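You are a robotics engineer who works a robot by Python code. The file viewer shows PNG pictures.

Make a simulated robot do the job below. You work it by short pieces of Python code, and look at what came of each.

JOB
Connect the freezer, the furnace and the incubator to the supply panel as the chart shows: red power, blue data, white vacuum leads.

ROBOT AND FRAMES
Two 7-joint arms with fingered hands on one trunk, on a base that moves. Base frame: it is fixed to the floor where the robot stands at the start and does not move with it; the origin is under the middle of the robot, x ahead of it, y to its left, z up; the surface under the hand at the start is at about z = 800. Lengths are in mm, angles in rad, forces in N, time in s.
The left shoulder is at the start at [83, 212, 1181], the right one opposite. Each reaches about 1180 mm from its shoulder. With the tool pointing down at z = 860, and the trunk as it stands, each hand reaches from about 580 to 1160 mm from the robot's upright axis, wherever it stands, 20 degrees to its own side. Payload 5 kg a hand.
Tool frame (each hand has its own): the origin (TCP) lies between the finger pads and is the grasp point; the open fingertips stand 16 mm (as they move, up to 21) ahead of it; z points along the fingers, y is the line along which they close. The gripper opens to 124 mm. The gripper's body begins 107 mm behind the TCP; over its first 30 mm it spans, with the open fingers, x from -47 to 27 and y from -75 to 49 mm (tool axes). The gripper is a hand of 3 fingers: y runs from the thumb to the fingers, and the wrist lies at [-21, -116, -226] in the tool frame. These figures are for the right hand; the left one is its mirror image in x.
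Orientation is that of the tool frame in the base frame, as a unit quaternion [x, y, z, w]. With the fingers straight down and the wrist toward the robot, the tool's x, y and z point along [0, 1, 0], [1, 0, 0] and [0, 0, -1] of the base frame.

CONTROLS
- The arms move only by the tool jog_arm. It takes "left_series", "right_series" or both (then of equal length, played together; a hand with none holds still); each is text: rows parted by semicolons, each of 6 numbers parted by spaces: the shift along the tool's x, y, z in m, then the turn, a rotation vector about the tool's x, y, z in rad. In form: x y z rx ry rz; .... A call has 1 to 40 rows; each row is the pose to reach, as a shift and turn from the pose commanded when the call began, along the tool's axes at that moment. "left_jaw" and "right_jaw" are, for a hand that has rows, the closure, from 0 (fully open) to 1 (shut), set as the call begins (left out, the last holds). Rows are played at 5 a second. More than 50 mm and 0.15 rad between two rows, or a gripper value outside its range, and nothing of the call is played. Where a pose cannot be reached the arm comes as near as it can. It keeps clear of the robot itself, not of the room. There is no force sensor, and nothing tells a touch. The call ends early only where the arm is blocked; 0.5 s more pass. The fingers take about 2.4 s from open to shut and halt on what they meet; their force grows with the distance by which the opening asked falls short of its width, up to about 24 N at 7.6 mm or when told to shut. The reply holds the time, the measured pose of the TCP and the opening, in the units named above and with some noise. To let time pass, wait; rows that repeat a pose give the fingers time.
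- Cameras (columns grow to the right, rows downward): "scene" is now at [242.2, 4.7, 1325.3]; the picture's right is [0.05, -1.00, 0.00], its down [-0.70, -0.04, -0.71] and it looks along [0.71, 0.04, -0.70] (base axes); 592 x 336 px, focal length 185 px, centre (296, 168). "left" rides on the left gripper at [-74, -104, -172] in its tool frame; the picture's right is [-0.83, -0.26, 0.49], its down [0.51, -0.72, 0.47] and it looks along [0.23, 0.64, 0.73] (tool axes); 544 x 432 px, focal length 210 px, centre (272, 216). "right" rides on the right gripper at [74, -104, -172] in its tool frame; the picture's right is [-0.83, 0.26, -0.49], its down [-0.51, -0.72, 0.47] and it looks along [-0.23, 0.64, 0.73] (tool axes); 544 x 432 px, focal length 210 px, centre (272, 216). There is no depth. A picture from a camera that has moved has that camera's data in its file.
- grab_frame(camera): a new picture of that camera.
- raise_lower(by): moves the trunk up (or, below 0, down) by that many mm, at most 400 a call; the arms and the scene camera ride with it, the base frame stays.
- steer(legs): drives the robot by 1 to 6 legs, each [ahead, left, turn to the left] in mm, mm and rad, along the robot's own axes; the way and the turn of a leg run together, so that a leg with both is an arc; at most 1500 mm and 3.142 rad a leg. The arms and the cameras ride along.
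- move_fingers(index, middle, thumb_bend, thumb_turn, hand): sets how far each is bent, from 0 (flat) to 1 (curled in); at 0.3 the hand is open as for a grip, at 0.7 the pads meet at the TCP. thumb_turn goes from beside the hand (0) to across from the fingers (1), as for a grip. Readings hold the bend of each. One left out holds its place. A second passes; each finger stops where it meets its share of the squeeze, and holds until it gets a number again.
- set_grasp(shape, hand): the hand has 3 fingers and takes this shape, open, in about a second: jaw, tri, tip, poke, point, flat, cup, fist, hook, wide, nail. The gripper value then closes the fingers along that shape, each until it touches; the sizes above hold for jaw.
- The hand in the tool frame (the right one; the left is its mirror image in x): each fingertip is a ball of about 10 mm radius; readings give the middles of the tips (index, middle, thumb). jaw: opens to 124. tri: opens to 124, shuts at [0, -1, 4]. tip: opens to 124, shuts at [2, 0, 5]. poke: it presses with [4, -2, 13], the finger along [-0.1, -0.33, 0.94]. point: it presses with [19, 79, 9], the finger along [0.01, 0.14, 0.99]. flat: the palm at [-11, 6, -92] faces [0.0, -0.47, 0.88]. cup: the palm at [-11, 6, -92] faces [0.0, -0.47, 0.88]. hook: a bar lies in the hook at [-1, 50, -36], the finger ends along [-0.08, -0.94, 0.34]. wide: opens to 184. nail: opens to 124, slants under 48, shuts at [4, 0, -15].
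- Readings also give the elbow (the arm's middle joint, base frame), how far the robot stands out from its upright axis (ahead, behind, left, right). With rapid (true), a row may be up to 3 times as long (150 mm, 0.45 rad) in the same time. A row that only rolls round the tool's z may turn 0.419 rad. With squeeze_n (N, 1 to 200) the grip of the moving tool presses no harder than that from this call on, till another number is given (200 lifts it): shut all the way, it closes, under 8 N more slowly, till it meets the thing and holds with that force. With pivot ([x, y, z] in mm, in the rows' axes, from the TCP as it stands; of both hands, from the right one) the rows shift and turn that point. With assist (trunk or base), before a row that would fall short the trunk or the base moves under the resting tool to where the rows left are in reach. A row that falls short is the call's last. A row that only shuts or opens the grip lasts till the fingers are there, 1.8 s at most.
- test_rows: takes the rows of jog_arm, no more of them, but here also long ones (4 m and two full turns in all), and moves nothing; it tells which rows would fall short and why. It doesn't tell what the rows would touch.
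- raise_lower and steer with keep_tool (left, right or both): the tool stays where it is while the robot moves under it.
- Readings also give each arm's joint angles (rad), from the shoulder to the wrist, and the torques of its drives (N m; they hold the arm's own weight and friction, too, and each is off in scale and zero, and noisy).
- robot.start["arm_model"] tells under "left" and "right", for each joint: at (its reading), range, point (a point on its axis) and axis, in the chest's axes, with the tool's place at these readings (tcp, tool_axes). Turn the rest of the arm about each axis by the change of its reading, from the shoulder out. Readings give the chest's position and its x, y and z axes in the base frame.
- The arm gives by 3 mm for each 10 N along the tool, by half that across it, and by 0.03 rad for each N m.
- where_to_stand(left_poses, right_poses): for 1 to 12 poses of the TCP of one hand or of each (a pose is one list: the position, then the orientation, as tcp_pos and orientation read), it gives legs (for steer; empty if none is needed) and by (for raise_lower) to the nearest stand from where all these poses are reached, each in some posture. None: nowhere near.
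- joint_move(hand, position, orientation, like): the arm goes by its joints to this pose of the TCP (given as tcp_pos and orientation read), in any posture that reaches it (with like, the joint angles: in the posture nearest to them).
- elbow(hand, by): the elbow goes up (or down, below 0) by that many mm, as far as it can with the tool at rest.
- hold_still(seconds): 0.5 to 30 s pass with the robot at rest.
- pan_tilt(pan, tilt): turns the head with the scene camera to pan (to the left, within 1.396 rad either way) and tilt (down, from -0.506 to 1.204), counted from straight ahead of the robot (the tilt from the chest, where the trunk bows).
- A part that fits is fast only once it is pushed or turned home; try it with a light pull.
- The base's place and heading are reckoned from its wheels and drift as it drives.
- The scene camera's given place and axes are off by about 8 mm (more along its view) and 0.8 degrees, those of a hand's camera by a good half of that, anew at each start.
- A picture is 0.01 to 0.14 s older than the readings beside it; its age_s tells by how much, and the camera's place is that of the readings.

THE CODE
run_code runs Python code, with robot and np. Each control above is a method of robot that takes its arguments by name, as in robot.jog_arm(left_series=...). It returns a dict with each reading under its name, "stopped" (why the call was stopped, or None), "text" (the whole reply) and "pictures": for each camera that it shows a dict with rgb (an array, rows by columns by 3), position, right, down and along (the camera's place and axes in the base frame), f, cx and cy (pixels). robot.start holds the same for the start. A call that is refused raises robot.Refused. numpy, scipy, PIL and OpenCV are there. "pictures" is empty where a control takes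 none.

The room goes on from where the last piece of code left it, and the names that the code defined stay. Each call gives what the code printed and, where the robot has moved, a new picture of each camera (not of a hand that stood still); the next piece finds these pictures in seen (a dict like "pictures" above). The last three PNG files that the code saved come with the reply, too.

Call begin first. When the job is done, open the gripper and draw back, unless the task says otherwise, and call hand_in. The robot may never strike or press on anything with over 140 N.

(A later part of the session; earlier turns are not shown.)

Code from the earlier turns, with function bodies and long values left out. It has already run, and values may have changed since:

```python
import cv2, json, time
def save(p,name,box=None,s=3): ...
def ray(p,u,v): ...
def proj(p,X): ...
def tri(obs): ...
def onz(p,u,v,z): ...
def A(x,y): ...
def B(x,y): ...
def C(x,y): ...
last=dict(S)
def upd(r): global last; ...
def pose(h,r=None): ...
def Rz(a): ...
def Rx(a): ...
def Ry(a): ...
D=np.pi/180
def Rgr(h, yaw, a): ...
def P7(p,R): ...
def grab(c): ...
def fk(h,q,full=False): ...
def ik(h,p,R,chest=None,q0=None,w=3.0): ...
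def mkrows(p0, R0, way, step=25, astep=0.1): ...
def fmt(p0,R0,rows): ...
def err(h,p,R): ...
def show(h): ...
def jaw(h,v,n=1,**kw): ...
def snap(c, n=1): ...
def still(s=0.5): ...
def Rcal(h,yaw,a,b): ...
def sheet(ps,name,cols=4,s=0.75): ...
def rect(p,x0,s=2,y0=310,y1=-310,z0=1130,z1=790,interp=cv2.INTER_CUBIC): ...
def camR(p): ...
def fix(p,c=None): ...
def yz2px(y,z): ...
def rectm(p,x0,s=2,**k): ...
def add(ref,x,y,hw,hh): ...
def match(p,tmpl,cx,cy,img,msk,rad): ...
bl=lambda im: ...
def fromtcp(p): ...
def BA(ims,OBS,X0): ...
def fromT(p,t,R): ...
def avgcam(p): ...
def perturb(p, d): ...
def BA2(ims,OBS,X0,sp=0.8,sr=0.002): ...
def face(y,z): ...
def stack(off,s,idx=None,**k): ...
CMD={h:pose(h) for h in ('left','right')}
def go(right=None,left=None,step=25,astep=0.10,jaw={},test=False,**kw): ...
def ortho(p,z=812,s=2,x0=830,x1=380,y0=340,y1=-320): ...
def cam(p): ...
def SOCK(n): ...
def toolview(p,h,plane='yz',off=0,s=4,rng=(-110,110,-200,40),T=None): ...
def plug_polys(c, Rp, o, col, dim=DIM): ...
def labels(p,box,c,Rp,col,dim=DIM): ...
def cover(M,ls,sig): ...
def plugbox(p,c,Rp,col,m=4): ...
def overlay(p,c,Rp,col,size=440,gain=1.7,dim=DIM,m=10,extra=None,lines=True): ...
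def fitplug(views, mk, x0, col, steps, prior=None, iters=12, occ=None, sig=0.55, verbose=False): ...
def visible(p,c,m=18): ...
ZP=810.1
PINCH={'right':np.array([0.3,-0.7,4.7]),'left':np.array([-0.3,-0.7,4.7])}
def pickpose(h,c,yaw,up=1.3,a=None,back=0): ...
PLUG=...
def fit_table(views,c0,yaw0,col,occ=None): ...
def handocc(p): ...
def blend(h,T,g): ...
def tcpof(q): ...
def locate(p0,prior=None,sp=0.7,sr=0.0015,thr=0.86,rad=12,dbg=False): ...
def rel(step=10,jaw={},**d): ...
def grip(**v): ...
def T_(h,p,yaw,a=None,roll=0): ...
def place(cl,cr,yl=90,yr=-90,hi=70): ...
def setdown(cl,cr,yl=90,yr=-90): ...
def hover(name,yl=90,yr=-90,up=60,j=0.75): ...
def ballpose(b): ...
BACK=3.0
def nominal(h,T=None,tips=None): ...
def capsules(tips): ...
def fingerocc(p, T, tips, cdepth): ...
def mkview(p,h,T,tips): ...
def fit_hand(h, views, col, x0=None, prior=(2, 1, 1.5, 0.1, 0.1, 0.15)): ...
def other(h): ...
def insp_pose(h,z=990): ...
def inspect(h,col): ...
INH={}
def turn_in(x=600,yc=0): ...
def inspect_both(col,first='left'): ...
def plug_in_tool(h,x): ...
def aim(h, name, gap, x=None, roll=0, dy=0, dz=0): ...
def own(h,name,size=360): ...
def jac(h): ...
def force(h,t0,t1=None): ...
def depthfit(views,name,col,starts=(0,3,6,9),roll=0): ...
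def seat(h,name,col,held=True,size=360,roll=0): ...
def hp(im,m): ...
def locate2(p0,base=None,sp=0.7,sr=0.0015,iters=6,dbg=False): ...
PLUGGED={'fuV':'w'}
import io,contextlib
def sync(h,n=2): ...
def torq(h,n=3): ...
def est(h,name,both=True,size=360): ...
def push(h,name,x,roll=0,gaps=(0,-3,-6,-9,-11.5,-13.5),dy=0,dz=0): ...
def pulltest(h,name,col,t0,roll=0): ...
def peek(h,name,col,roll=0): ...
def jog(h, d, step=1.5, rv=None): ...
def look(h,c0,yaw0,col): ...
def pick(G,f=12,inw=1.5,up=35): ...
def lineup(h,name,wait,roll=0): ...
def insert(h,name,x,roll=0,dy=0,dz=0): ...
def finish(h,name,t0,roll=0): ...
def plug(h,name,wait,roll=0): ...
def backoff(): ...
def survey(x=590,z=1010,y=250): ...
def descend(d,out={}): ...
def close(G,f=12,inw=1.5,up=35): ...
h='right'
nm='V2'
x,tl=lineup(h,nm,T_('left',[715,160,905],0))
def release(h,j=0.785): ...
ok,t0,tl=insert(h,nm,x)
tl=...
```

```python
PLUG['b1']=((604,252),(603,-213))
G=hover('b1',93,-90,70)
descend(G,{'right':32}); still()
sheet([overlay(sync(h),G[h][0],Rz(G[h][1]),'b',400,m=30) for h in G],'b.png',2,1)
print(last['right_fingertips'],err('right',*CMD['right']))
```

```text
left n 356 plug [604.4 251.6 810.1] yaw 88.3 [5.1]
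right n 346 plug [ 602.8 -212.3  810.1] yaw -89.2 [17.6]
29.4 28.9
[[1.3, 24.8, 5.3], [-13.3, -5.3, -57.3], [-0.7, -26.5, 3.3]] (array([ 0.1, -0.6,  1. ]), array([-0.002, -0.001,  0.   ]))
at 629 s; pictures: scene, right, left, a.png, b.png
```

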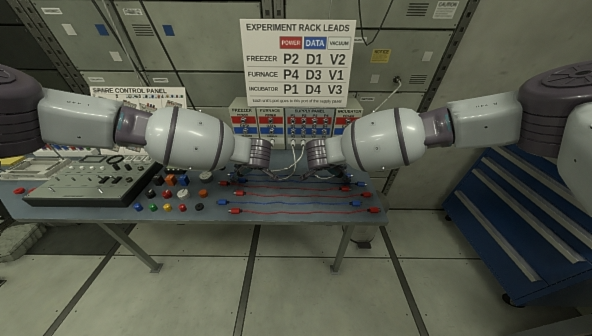

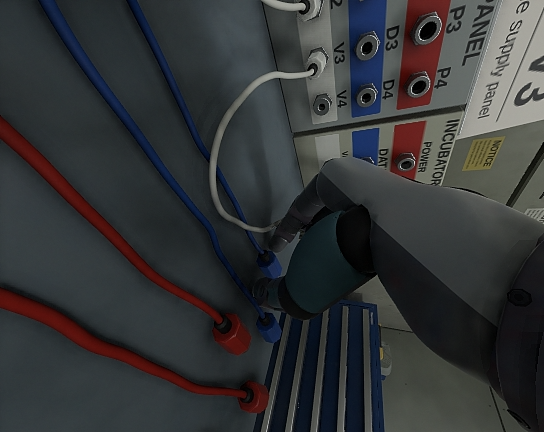

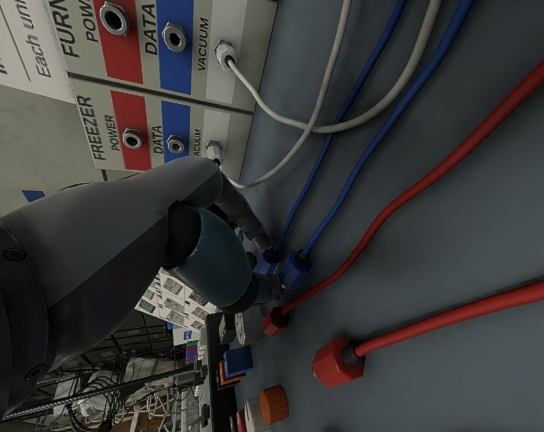

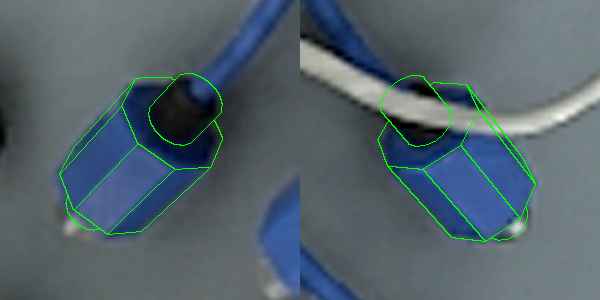

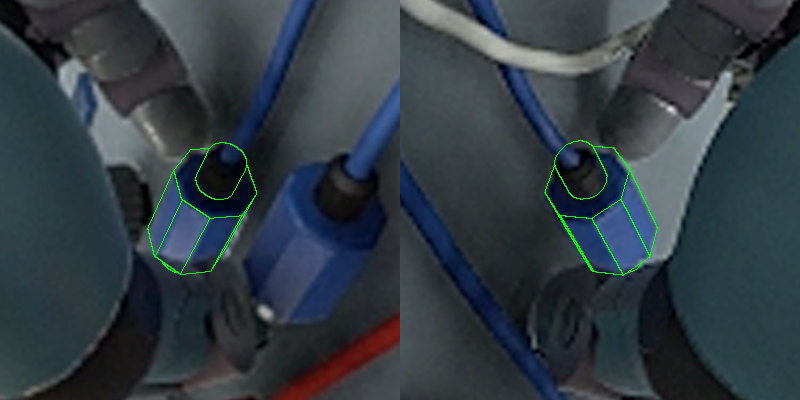

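```python
def refit(h,col,yaws=(-8,0,8)):
    p=sync(h,3); T=tcpof(p); tips=np.array(last[h+'_fingertips']); v=mkview(p,h,T,tips); best=None
    for dy in yaws:
        r=fit_table([v],G[h][0],G[h][1]+dy*D,col,lambda p:p['occ']); print('  ',r[0].round(1),round(r[2][2]/D,1),r[3])
        if best is None or r[3].sum()<best[3].sum(): best=r
    print(h,'tips rel plug',((T[0]+tips@T[1].T-best[0])@Rz(best[2][2]))[[0,2]].round(1).tolist())
    return best[0],best[2][2],overlay(v,best[0],best[1],col,400,m=14)
a=refit('left','b'); b=refit('right','b'); sheet([a[2],b[2]],'a.png',2,1)
```

```text
[603.4 251.6 810.1] 90.0 [7.]
   [603.4 251.6 810.1] 89.9 [6.9]
   [603.5 251.8 810.1] 90.2 [6.9]
left tips rel plug [[-3.5, -24.9, 1.6], [-3.2, 27.4, 2.5]]
   [ 602.1 -211.6  810.1] -85.7 [6.1]
   [ 602.1 -211.6  810.1] -85.8 [6.1]
   [ 602.1 -211.6  810.1] -85.8 [6.1]
right tips rel plug [[-0.1, 24.8, 2.3], [-3.4, -26.4, 5.1]]
at 629 s; pictures: a.png
```

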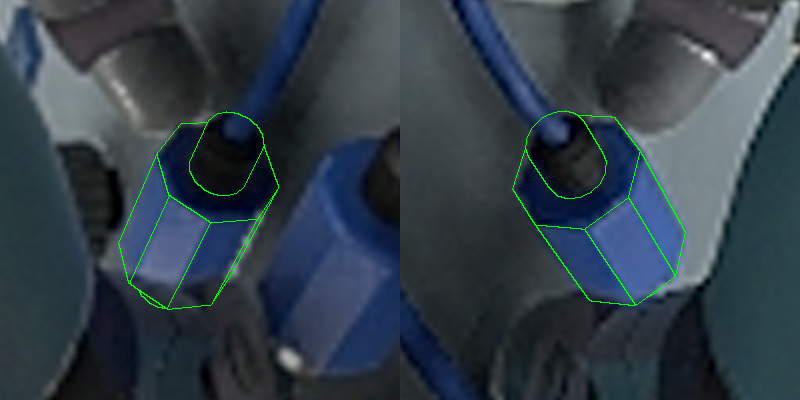

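```python
G={'left':a[:2],'right':(b[0],-88*D)}
go(left=pickpose('left',*G['left'],1.1,back=BACK),right=pickpose('right',*G['right'],1.1,back=BACK),step=2)
close(G)
rel(left=[-100,0,8],right=[-100,0,8],step=10); still(); a=snap('right'); b=snap('left')
sheet([b,a],'a.png',2,0.9)
```

```text
left [[-2.2, 16.3, 4.9], [11.8, -3.5, -70.2], [-0.6, -18.8, 3.9]]
right [[2.7, 16.1, 7.3], [-12.6, -2.9, -69.9], [-0.3, -19.3, 4.2]]
at 637 s; pictures: scene, right, left, a.png
```

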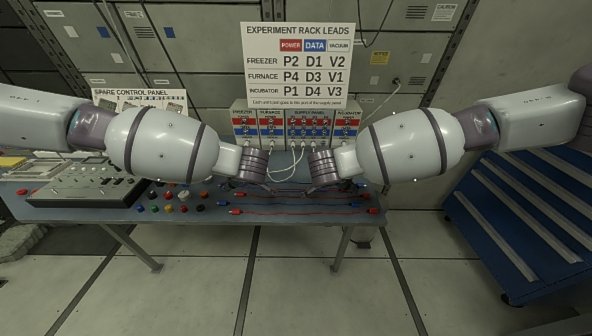

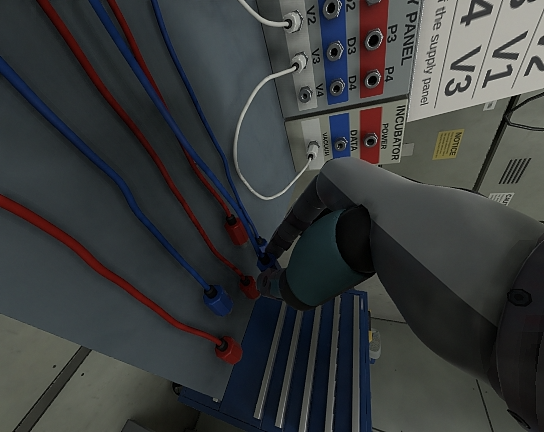

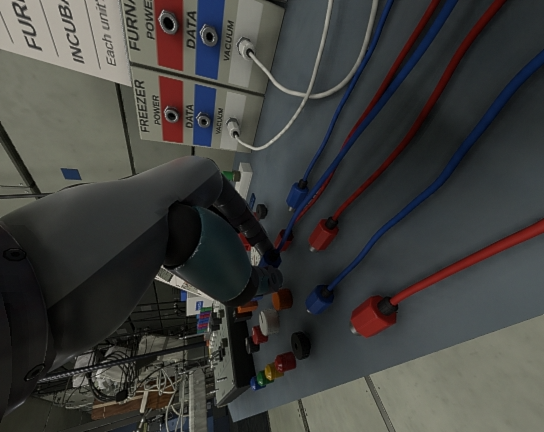

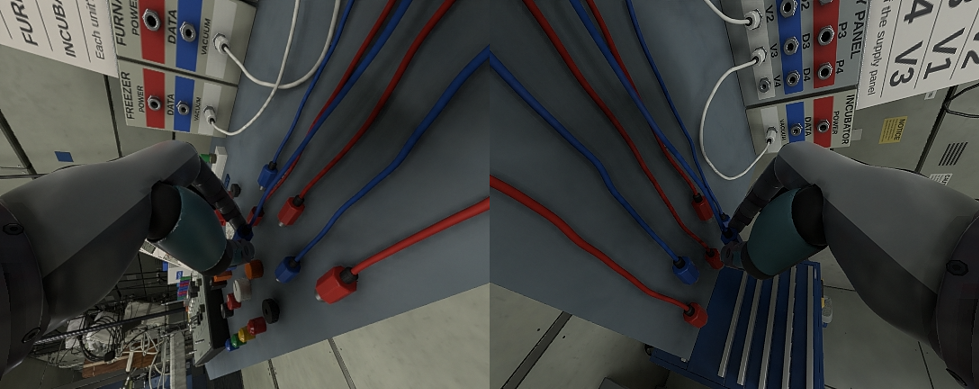

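```python
rel(left=[0,-12,75],right=[0,12,75],step=15)
turn_in(580,10)
inspect_both('b','right')
h='right';nm='D1'
x,tl=lineup(h,nm,T_('left',[715,200,945],0))
sheet(tl,'a.png',2,0.9)
```

```text
left n [17, 270] [-2.2 16.5  6.5] [ -0.9 -18.1   3.5]
left in hand [-0.8  0.5 -1.4] [ 1.8 -5.8 -0.3] pin [21.1  0.3  0.8] sd [0.93 0.52 0.46] [1.6 1.5 2.1] [7.7]
left in hand [ 1.7  0.5 -2.4] [ 3.8 -5.8  3.9] pin [23.5  2.  -0.1] sd [0.22 0.12 0.09] [0.9 0.4 0.5] [ 7.8 19.7]
right n [274, 25] [ 1.9 16.3  5.4] [ -1.  -18.9   4.3]
right in hand [ 0.5 -1.5 -1.2] [-6.4 -5.2  3.4] pin [22.3 -0.1  0.7] sd [0.68 0.53 0.46] [1.4 1.1 1.7] [15.8]
right in hand [ 1.8 -1.5 -2. ] [-7.  -4.   0.6] pin [23.8 -1.2 -0.5] sd [0.18 0.14 0.08] [1.  0.4 0.5] [13.6 13.5]
right n [252, 174] change [ 0.  -0.1  0. ] [-0.8 -0.2  0.7] pin [0.  0.1 0.1] tip-mouth [-8.1  0.3  0.2] axis [1.   0.01 0.  ]
right n [250, 174] change [-0.1 -0.1  0.1] [-0.6 -1.   1.1] pin [-0.1  0.3  0.5] tip-mouth [-3.3  0.3  0.3] axis [1.   0.01 0.01]
at 666 s; pictures: scene, right, left, b.png, a.png
```

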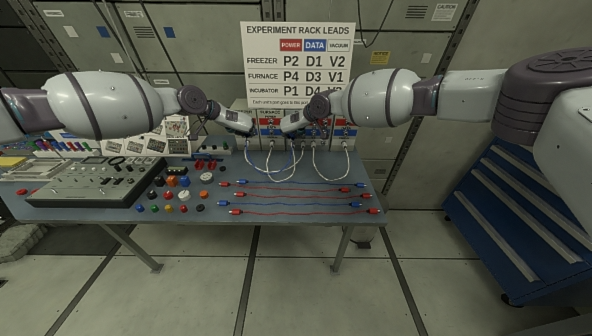

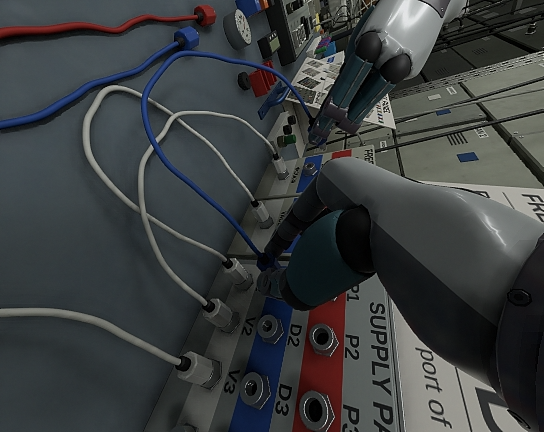

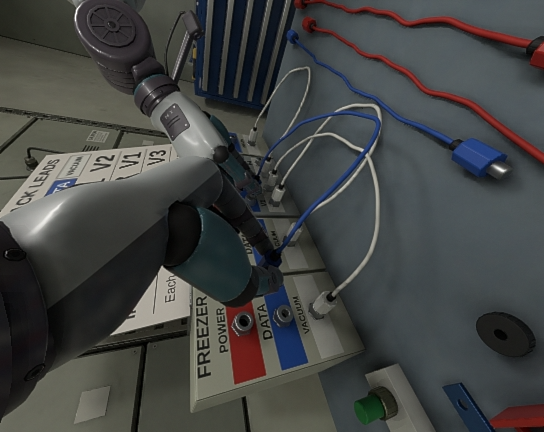

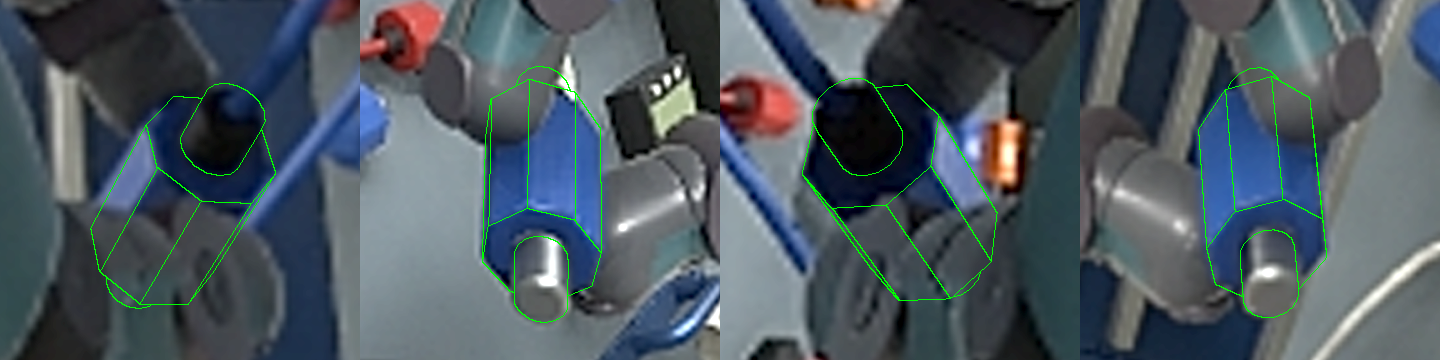

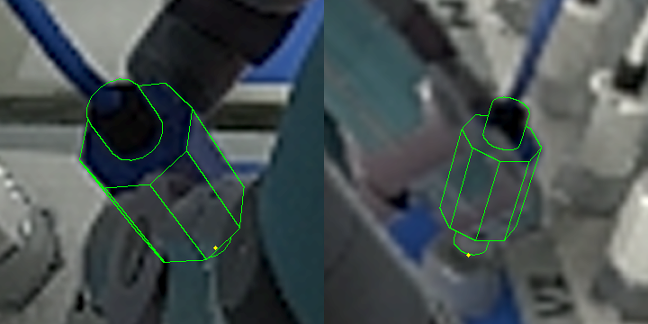

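```python
ok,t0,tl=insert(h,nm,x)
if ok:
    g,t2=finish(h,nm,t0); tl+=t2
if tl: sheet([cv2.resize(t,(300,300)) for t in tl],'a.png',4,1)
if nm in PLUGGED: plug('left','frD',T_('right',[730,70,970],0))
```

```text
adv -0.1 lag -0.1 e [ 0. -0.] f [-0.   0.3  0.4]
adv 1.6 lag 0.2 e [ 0.1 -0.3] f [ 1.1 -0.1  0.8]
adv 2.8 lag 1.0 e [-0.2  0.2] f [ 2.9 -0.6  0.1]
adv 4.5 lag 1.2 e [-0.1 -0.1] f [ 4.3 -1.5  0.1]
adv 5.4 lag 2.3 e [ 0.  -0.1] f [ 7.7 -1.  -0.1]
adv 6.3 lag 3.5 e [0.5 0.4] f [ 9.9  0.5 -0.1] gap 4.6 tilt [-1.1  1.6]
adv 7.2 lag 4.5 e [ 0.1 -0. ] f [12.3  1.2 -0.4] gap 3.6 tilt [-0.9  0.5]
adv 10.2 lag 3.5 e [-0.  -0.1] f [ 9.3  0.8 -0.4] gap 0.8 tilt [-0.6  0.2]
adv 11.3 lag 4.5 e [ 0.1 -0.2] f [11.3  0.2  0.2] gap -0.2 tilt [0.3 0.3]
adv 11.6 lag 6.1 e [ 0.1 -0.2] f [15.3 -0.9 -0.7] gap -0.7 tilt [0.1 0.1]
adv 12.2 lag 7.6 e [-0.3 -0.5] f [19.   0.1 -1.2] gap -0.7 tilt [-0.1 -0.2]
pull [-0.6, -3.9, -6.6]
lag [-4.5  0.7  0.5]
D1 gap -0.3 +- 0.6 tilt [-0.4  0.4] roll -6 off [-0. -0.] [7.5]
open tips [ 1.2 22.6  4.9] [ -0.3 -24.8   3.7]
left n [95, 263] change [0.3 0.3 1. ] [-0.2 -3.5 -1.7] pin [ 0.3 -0.4  2.4] tip-mouth [-6.6 -1.2  2.2] axis [ 1.   -0.03  0.06]
left n [87, 262] change [0.1 0.1 0.8] [-1.  -2.6 -0.5] pin [ 0.1 -0.1  1.8] tip-mouth [-3.9 -0.5 -0.8] axis [ 1.    0.02 -0.02]
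adv 0.2 lag -0.1 e [-0.1 -0.1] f [0.4 0.3 0.4]
adv 2.1 lag -0.1 e [-0.2 -0. ] f [1.4 0.2 1.2]
adv 3.2 lag 0.8 e [-0.3  0.2] f [2.9 0.3 1.7]
adv 3.6 lag 2.4 e [0.1 0.2] f [5.2 0.2 1.6]
adv 4.3 lag 3.7 e [0.2 0.2] f [9.8 0.2 1.5]
adv 7.0 lag 3.0 e [-0.2  1.2] f [ 6.8 -0.1  2.8] gap 2.8 tilt [ 0.7 -0.2]
adv 7.9 lag 4.1 e [-0.5  0.8] f [11.1 -0.6  3. ] gap -2.9 tilt [ 0.1 -0. ]
adv 8.5 lag 5.5 e [-0.6  1.1] f [14.1 -1.6  2. ] gap -1.5 tilt [-0.2 -0.1]
adv 16.8 lag -0.8 e [-0.1  0.7] f [-0.7  1.4  1.6] gap 9.7 tilt [-2.1  0.2]
pull [-1.0, 0.6, -0.9]
lag [-0.1  1.1  0.3]
frD gap -10.2 +- 2.19 tilt [ 0.2 -0. ] roll -3 off [0. 0.] [4.  8.8]
open tips [-2.5 23.5  4.7] [ -0.7 -24.1   2.8]
== frD OK
at 725 s; pictures: scene, right, left, a.png, frD.png
```

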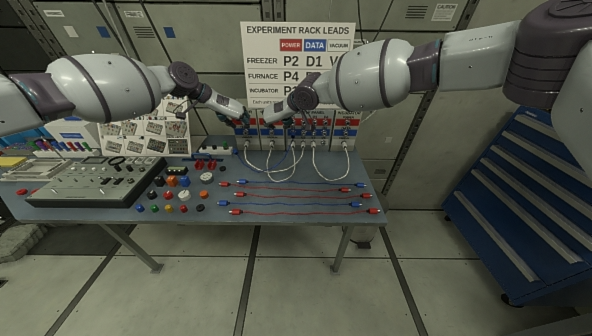

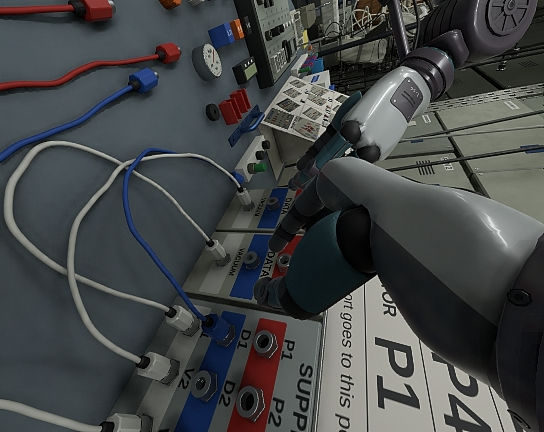

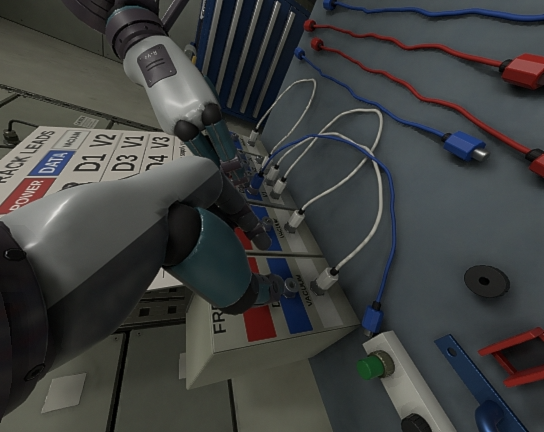

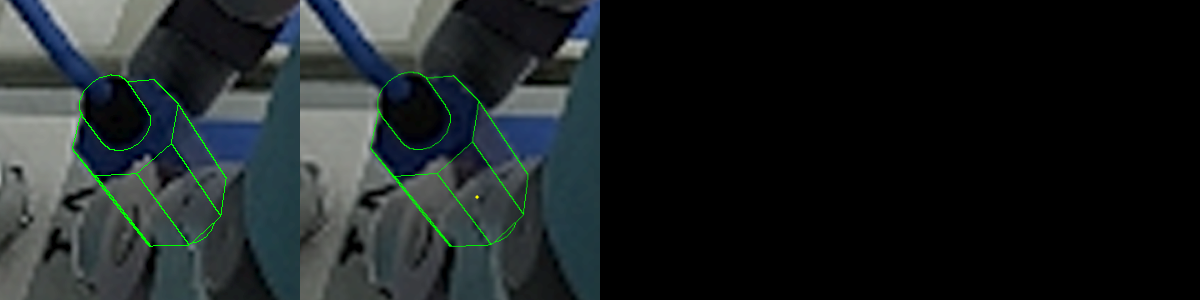

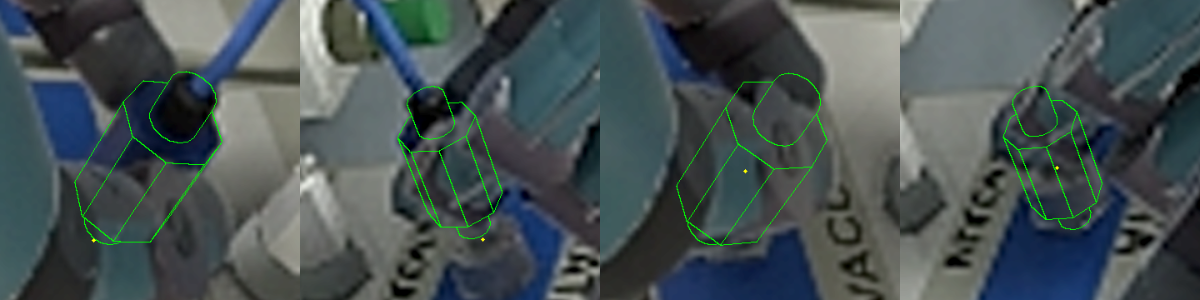

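```python
del PLUGGED['frD']
backoff(); SV=survey(620,1010,270)
```

```text
at 732 s; pictures: scene, right, left, map.png
```

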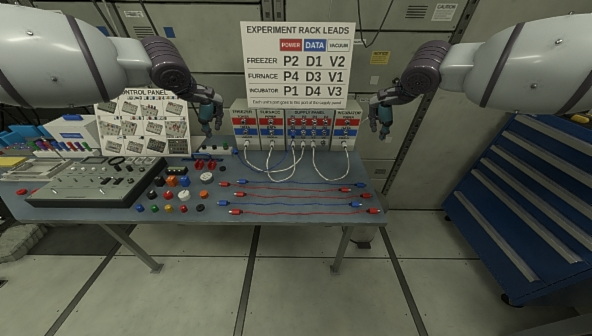

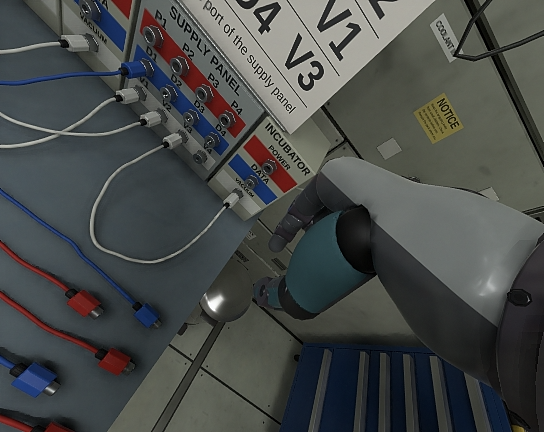

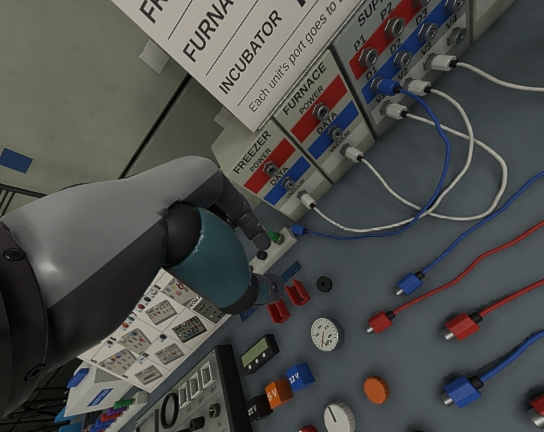

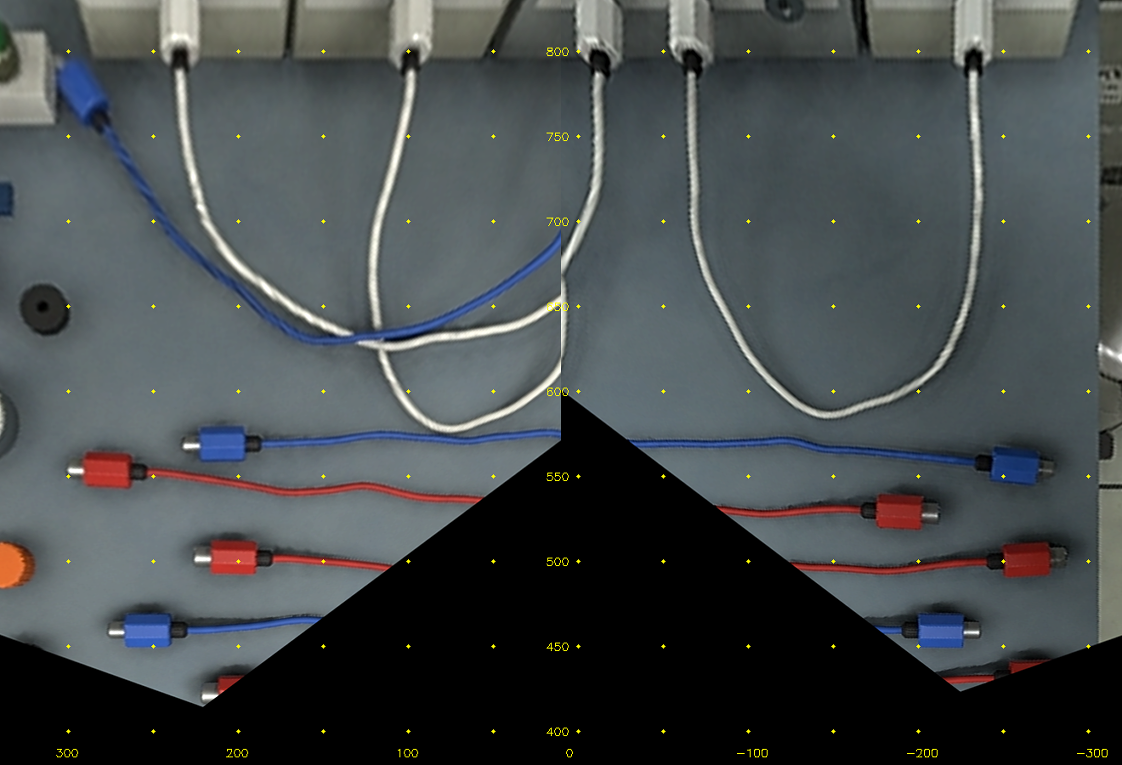

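```python
go(left=T_('left',[680,290,960],20,40))
upd(robot.set_grasp(shape='poke',hand='left')); still()
tipsK=np.array(last['left_fingertips']); print(tipsK)
Rk=T_('left',[0,0,0],-5,47,-8)[1]; print(Rk)
def ballpose(b): return (np.array(b,float)-Rk@tipsK[0],Rk)
sync('left'); go(left=ballpose([740,290,890]),step=15); still()
p1=sync('left',3)
go(left=ballpose([770,300,872]),step=8); still(); p2=sync('left',3)
c,Rp,x,tot=fit_table([p1,p2,SV[0]],[776,291],32*D,'b',handocc); print(x,tot,p1['n'],p2['n'])
sheet([overlay(p,c,Rp,'b',480,m=45) for p in (p1,p2,SV[0])],'a.png',3,1)
```

```text
[[ -3.   12.3   6.9]
 [ 12.8  -4.3 -55.8]
 [-52.3  44.7 -36.6]]
[[ 0.688 -0.086  0.72 ]
 [ 0.042 -0.986 -0.158]
 [ 0.724  0.139 -0.675]]
[772.098 290.189   0.514 810.081  -0.016   0.019] [18.7 17.4  8. ] 3 2
at 741 s; pictures: scene, left, a.png
```

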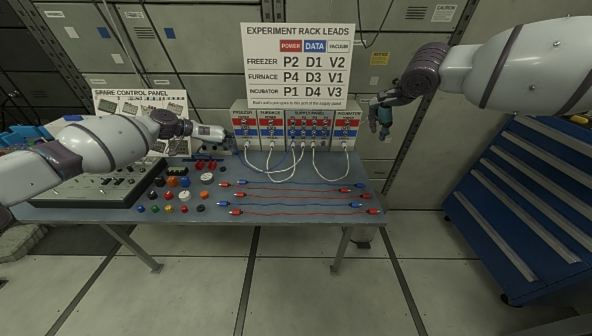

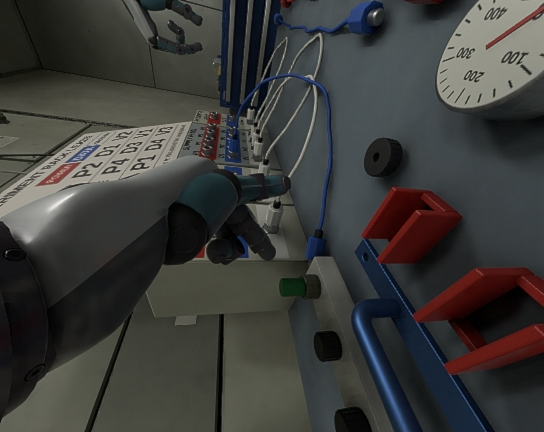

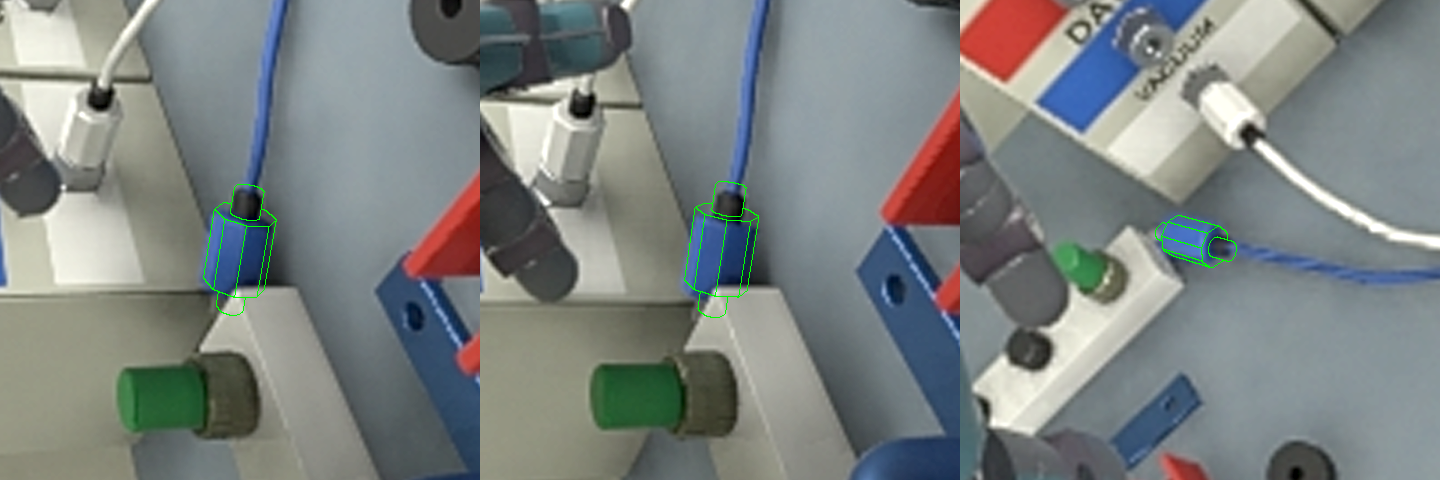

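```python
go(left=[ballpose([720,290,910]),T_('left',[660,280,980],10,40)],step=15)
upd(robot.set_grasp(shape='jaw',hand='left')); still(1); print(last['left_fingertips'])
upd(robot.set_grasp(shape='poke',hand='left')); still(1); print(last['left_fingertips'])
def crop(p,box,s):
    im=cv2.resize(np.ascontiguousarray(p['rgb'][box[1]:box[3],box[0]:box[2]]),None,fx=s,fy=s,interpolation=cv2.INTER_CUBIC)
    return np.clip(im*1.5,0,255).astype(np.uint8)
save(np.hstack([crop(p2,(260,220,360,320),6),crop(SV[0],(235,190,335,290),6)]),'a.png',s=1)
```

```text
[[-8.9, 71.1, 3.6], [16.1, 72.5, 5.0], [-55.5, 48.2, -42.3]]
[[-4.3, 1.6, 4.2], [13.3, -4.3, -57.2], [-9.1, -3.1, -50.0]]
at 749 s; pictures: scene, left, a.png
```

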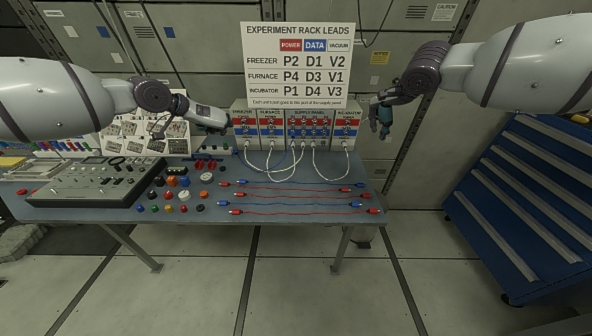

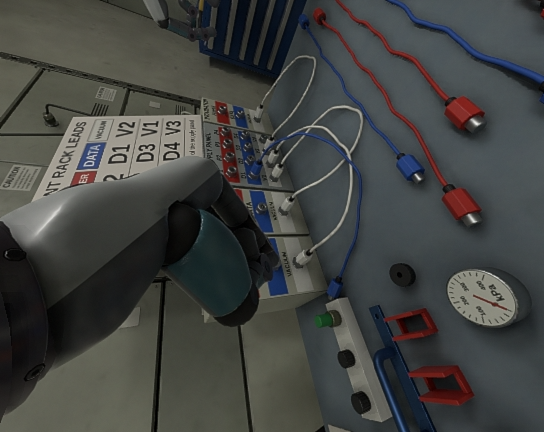

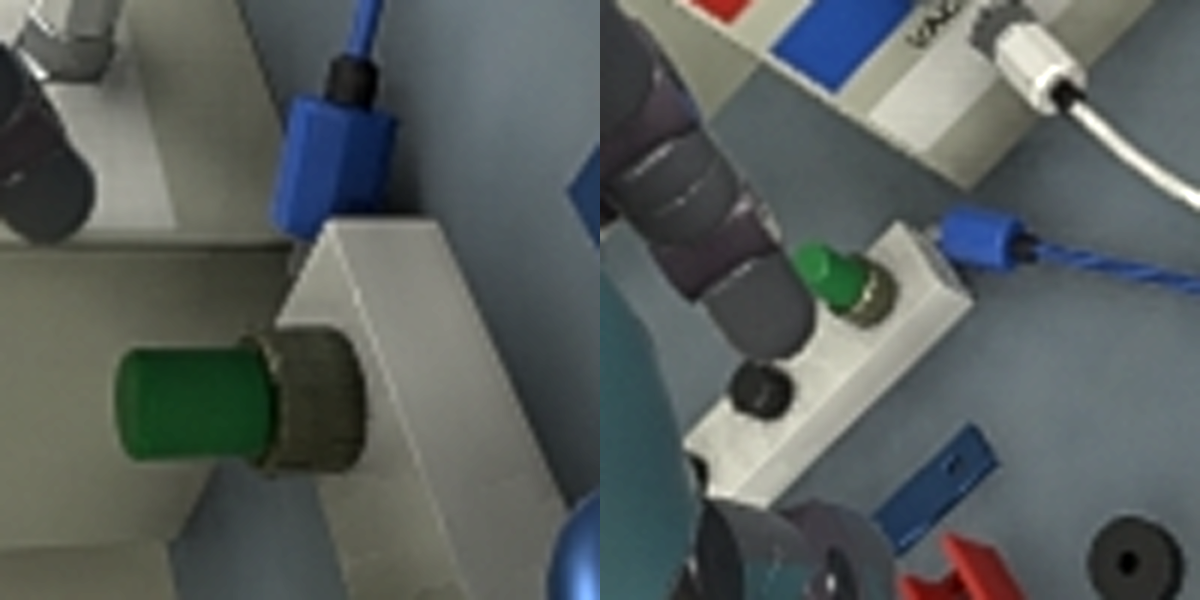

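```python
tipsK=np.array(last['left_fingertips'])
p3=sync('left',3); print(p3['n'])
a=lambda x,y:(p2,260+x/6,220+y/6); b=lambda x,y:(SV[0],235+(x-600)/6,190+y/6)
print('block top corner',tri([a(332,220),b(937,280)]))
print('block foot corner',tri([a(438,222),b(974,303)]))
print('button top',tri([a(122,403),b(815,262)]))
print('boot end',tri([a(360,60),b(1037,251)]))
print('block far corner',onz(*b(897,222),818))
c,Rp,x,tot=fit_table([p3,SV[0]],[772,290],30*D,'b',handocc); print(x,tot)
sheet([overlay(p,c,Rp,'b',400,m=20) for p in (p3,SV[0])],'a.png',2,1)
```

```text
6
block top corner (array([767.489, 311.005, 820.458]), [[-0.6, 0.6], [0.4, 0.2]])
block foot corner (array([765.965, 311.52 , 799.163]), [[0.2, -0.2], [-0.1, -0.1]])
button top (array([784.198, 334.223, 858.547]), [[1.2, -1.3], [-0.8, -0.2]])
boot end (array([756.832, 279.026, 807.111]), [[0.1, -0.1], [-0.1, -0.0]])
block far corner [803.863 312.444 818.   ]
[773.287 289.787   0.516 810.098  -0.012  -0.002] [9.1 7.6]
at 749 s; pictures: a.png
```

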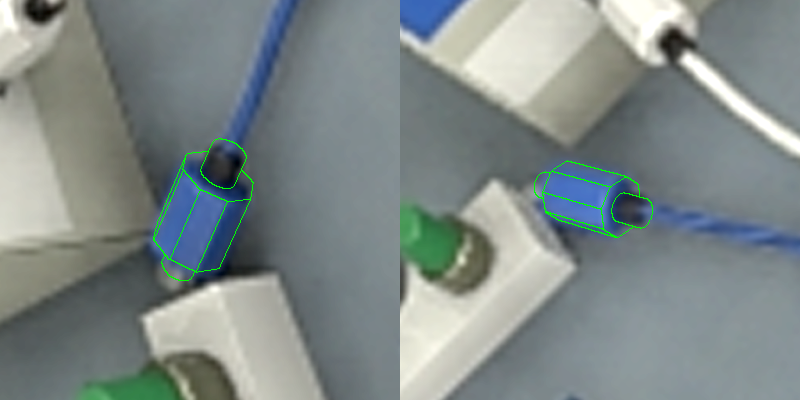

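```python
Rk=T_('left',[0,0,0],-8,47,0)[1]
go(left=ballpose([735,280,900]),step=15); still(); p=sync('left',2); print(p['n'])
go(left=[ballpose([778,295,850]),ballpose([790,299,834]),ballpose([790.5,299,825])],step=6); still()
pa=snap('left',2); print(err('left',*CMD['left']),last['left_fingertips'][0])
go(left=ballpose([760,282,824.5]),step=4); still()
pb=snap('left',2); print(err('left',*CMD['left']),last['left_fingertips'][0])
save(np.hstack([crop(q,(200,180,380,360),3.5) for q in (pa,pb)]),'a.png',s=1)
```

```text
15
(array([ 0.4, -0.4,  0.2]), array([ 0.   , -0.002,  0.   ])) [-4.3, 1.6, 4.2]
(array([ 0.4,  1.1, -0.5]), array([ 0.   , -0.002,  0.   ])) [-4.3, 1.6, 4.2]
at 758 s; pictures: scene, left, a.png
```

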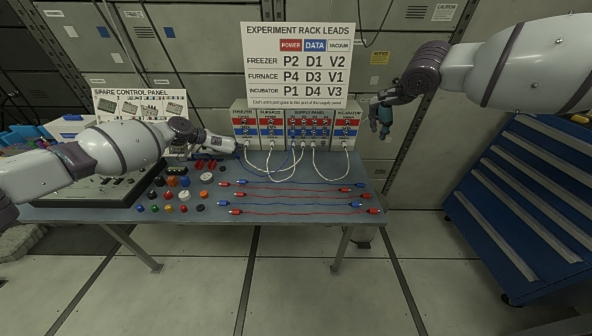

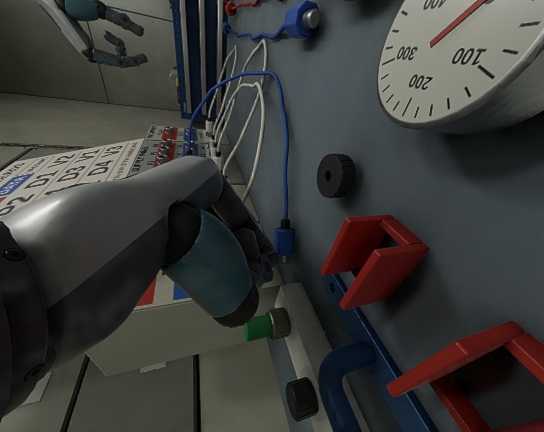

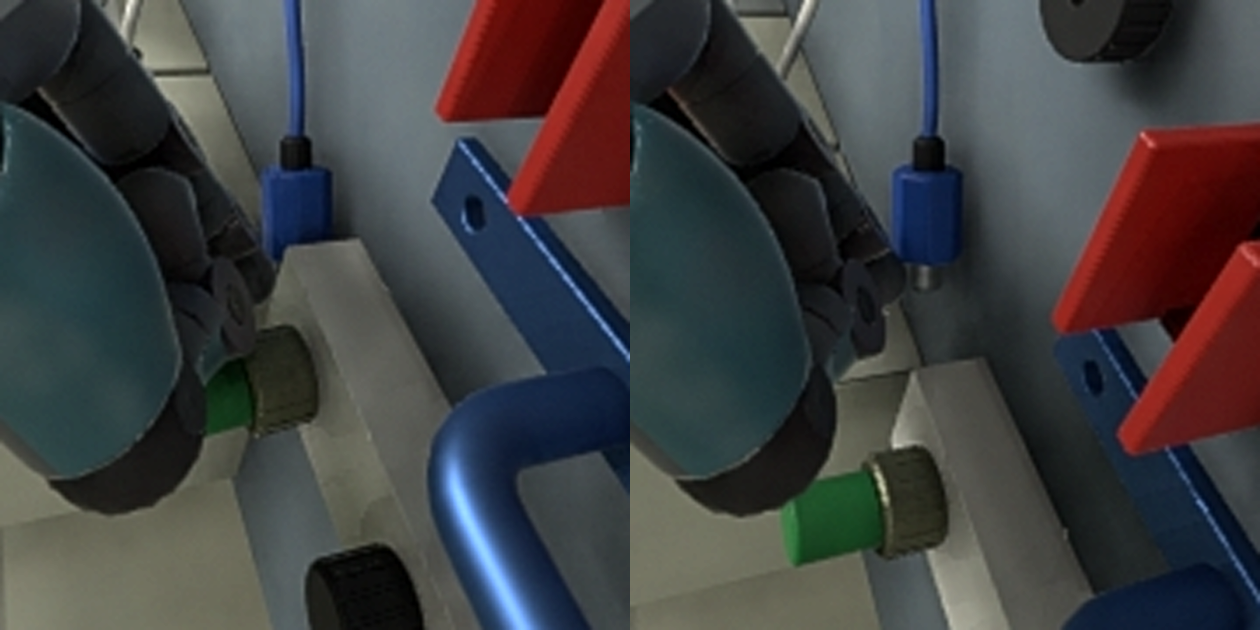

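```python
go(left=ballpose([737,283,824.5]),step=4); still(); pa=snap('left',2)
q=cam(pa); c,Rp,x,tot=fit_table([q],[721,272],42*D,'b',None); print(x,tot)
save(crop(pa,(200,180,380,360),3),'b.png',s=1)
go(left=ballpose([714,286,824.5]),step=4); still(); pb=snap('left',2)
go(left=[ballpose([716,287,840]),ballpose([700,285,900]),T_('left',[660,280,960],30,35)],step=12)
upd(robot.set_grasp(shape='jaw',hand='left')); still(1); print(last['left_fingertips'])
upd(robot.set_grasp(shape='tip',hand='left')); still(1); print(last['left_fingertips'])
grip(left=0.75); still(); print(last['left_fingertips'])
p=sync('left',3); save(np.clip(ortho(p,810,3,800,600,340,140)*1.5,0,255).astype(np.uint8),'a.png',s=1)
```

```text
[715.302 274.727   0.603 810.09   -0.012  -0.   ] [9.7]
[[-7.7, 71.7, 4.0], [14.7, 72.1, 5.4], [-0.2, -73.3, 2.1]]
[[0.0, 71.2, 3.2], [14.0, -3.4, -56.8], [-0.2, -73.3, 2.1]]
[[-1.5, 25.7, 5.0], [12.3, -3.5, -57.0], [-0.2, -25.7, 3.7]]
at 773 s; pictures: scene, left, b.png, a.png
```

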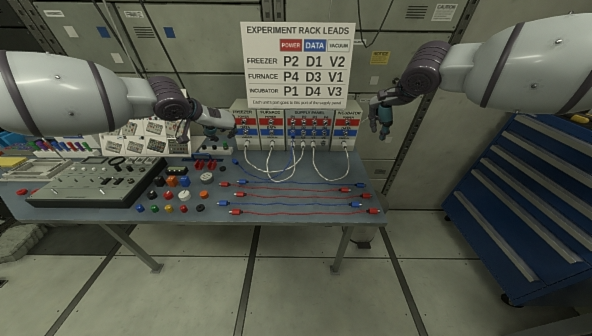

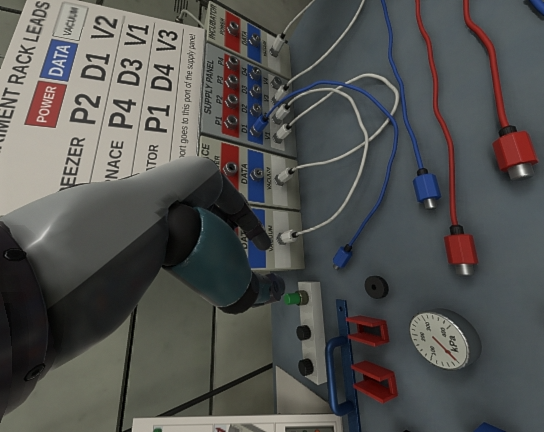

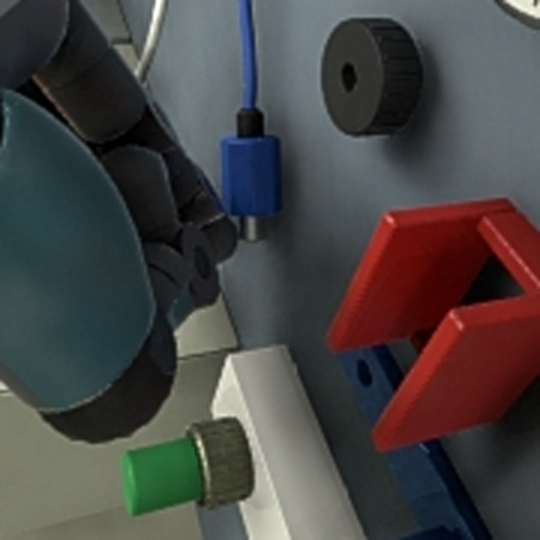

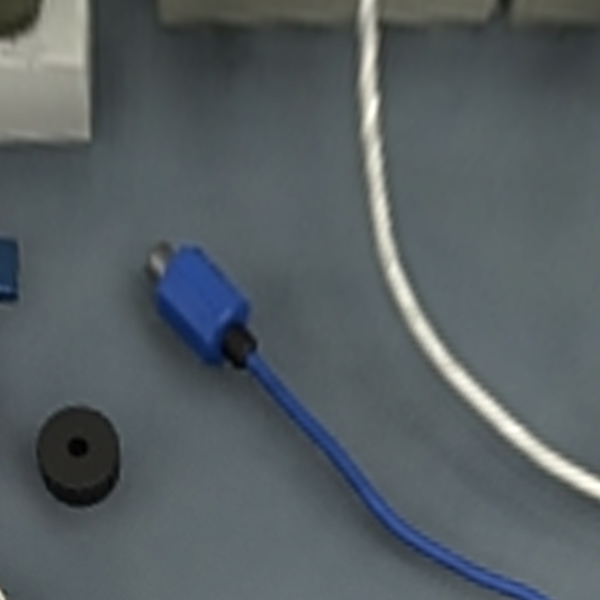

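```python
UP=0.5
def descend(d,out={}):
    go(**{h:pickpose(h,c,y,40,back=BACK-out.get(h,0)) for h,(c,y) in d.items()},step=15)
    go(**{h:pickpose(h,c,y,12 if h not in out else 3.5,back=BACK-out.get(h,0)) for h,(c,y) in d.items()},step=10)
    for h in d: PINCH[h]=np.array([1.0 if h=='right' else -0.7,0,4.7])
    go(**{h:pickpose(h,c,y,2.5,back=BACK) for h,(c,y) in d.items()},step=5)
def settle(G,col):
    still(); tl=[]
    for h in G:
        with contextlib.redirect_stdout(io.StringIO()): a=refit(h,col,(0,))
        print(h,'refit',(a[0]-G[h][0]).round(1),round((a[1]-G[h][1])/D,1)); tl.append(cv2.resize(a[2],(300,300)))
        if np.linalg.norm(a[0]-G[h][0])<4: G[h]=((a[0]+G[h][0])/2,(a[1]+G[h][1])/2)
    go(**{h:pickpose(h,c,y,UP,back=BACK) for h,(c,y) in G.items()},step=2)
    return tl
go(left=pickpose('left',(699,273),43*D,55),right=T_('right',[640,-120,1020],-20,35),step=15); still()
c,y,o=look('left',np.array([699,273,ZP]),43*D,'b'); G={'left':(c,y)}
descend(G); tl=[o]+settle(G,'b')
close(G); sheet(tl,'a.png',2,1)
go(left=[T_('left',[670,260,900],30),T_('left',[640,230,940],0),T_('left',[595,185,960],-55)],right=[T_('right',[680,40,1000],0),T_('right',[735,80,985],0)],step=15,astep=0.07)
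sheet(inspect('left','b'),'b.png',2,1.2)
```

```text
left n 312 plug [695.7 271.5 810.1] yaw 42.5 [5.6]
left refit [-1.3 -0.2  0. ] -1.8
left [[-2.8, 16.2, 5.9], [12.0, -2.3, -69.6], [-0.4, -19.6, 4.6]]
left n [65, 268] [-2.8 16.2  5.9] [ -0.4 -19.6   4.6]
left in hand [-0.   1.7 -0.3] [ 0.  -6.6 -3. ] pin [21.8  0.5  2.2] sd [0.89 0.51 0.54] [1.9 1.4 2.1] [13.1]
left in hand [ 3.7  0.5 -3.1] [ 4.6 -2.2 -1. ] pin [25.7  0.1 -2.2] sd [0.22 0.15 0.09] [1.2 0.5 0.5] [12.  17.6]
at 791 s; pictures: scene, right, left, a.png, b.png
```

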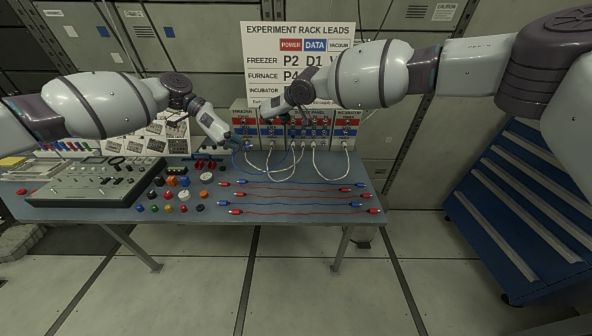

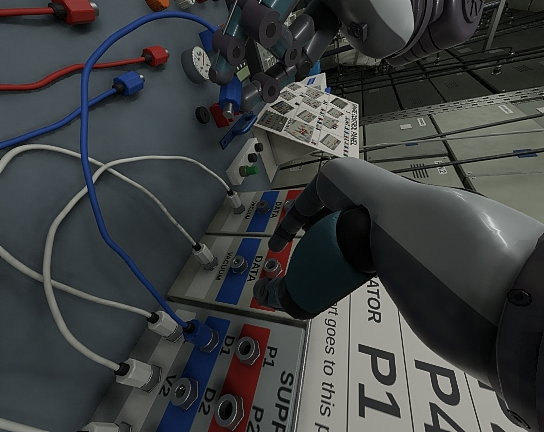

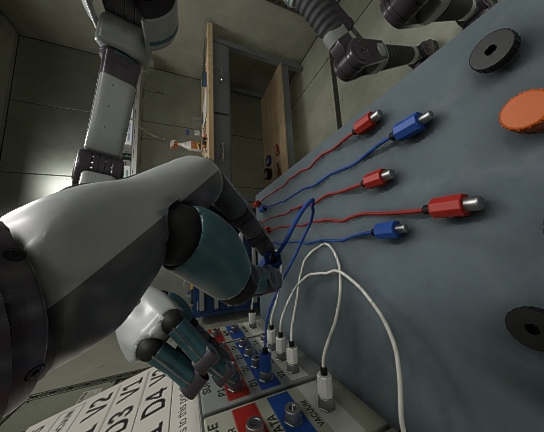

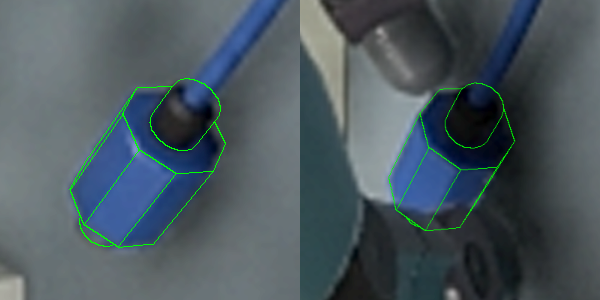

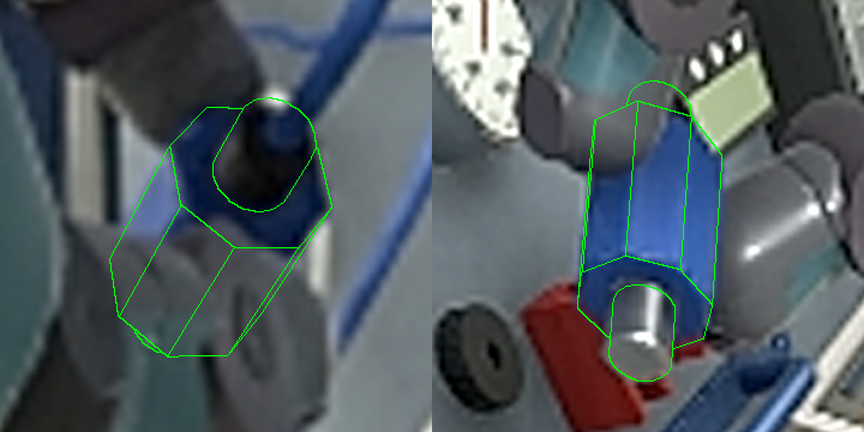

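```python
I=INH['left']
for v in I['views']: print(v['cam'],v['n'],v['sd'],v['dd'],(tcpof(v)[0]-v['poses'][v['cam']][0]).round(1))
tips=np.array(last['left_fingertips']); extra=[]
for t in (T_('right',[735,170,975],15),T_('right',[700,150,1040],-5,30)):
    go(right=t,step=12,astep=0.06); still(0.8); q=sync('right',3); p=sync('left',3); T=tcpof(p)
    print(q['n'],q['sd'],p['n'],p['sd'],(T[0]-I['view']['T'][0]).round(2),(T[0]-pose('left')[0]).round(1))
    v=mkview(q,'left',T,tips); extra.append(v)
obs=[I['views'][1]]+extra
x,mk=fit_hand('left',obs,'b',x0=I['x'],prior=(3,2,2,.15,.1,.1))
x2,mk=fit_hand('left',obs+[I['view']],'b',x0=x,prior=(3,2,2,.15,.1,.1))
sheet([overlay(v,*mk(x,v)[:2],'b',360,m=8,extra=v['T'][0]+tips[[0,2]]@v['T'][1].T) for v in obs+[I['view']]],'a.png',4,1)
```

```text
left 65 [0.2  0.21 0.24] [ 0.114 -0.02  -1.088  0.002 -0.001 -0.   ] [ 0.3 -0.9 -1. ]
right 268 [0.1  0.03 0.03] [ 0.132  0.708 -0.123 -0.001  0.    -0.001] [0.5 0.5 0.5]
288 [0.07 0.05 0.02] 33 [0.39 0.36 0.36] [-0.01  0.26  0.34] [ 0.3 -0.7 -0.5]
163 [0.12 0.07 0.05] 69 [0.2  0.2  0.23] [ 0.06 -0.   -0.1 ] [ 0.4 -0.9 -1. ]
left in hand [ 3.6  0.8 -3.7] [ 4.4 -2.7 -3.1] pin [25.5 -0.5 -2.7] sd [0.13 0.12 0.12] [0.9 0.2 0.3] [17.2 20.5 16.5]
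left in hand [ 3.8  0.4 -3.3] [ 4.7 -2.4 -2.8] pin [25.8 -0.7 -2.4] sd [0.1  0.08 0.07] [0.8 0.2 0.2] [17.5 20.5 16.6 11.7]
at 797 s; pictures: scene, right, a.png
```

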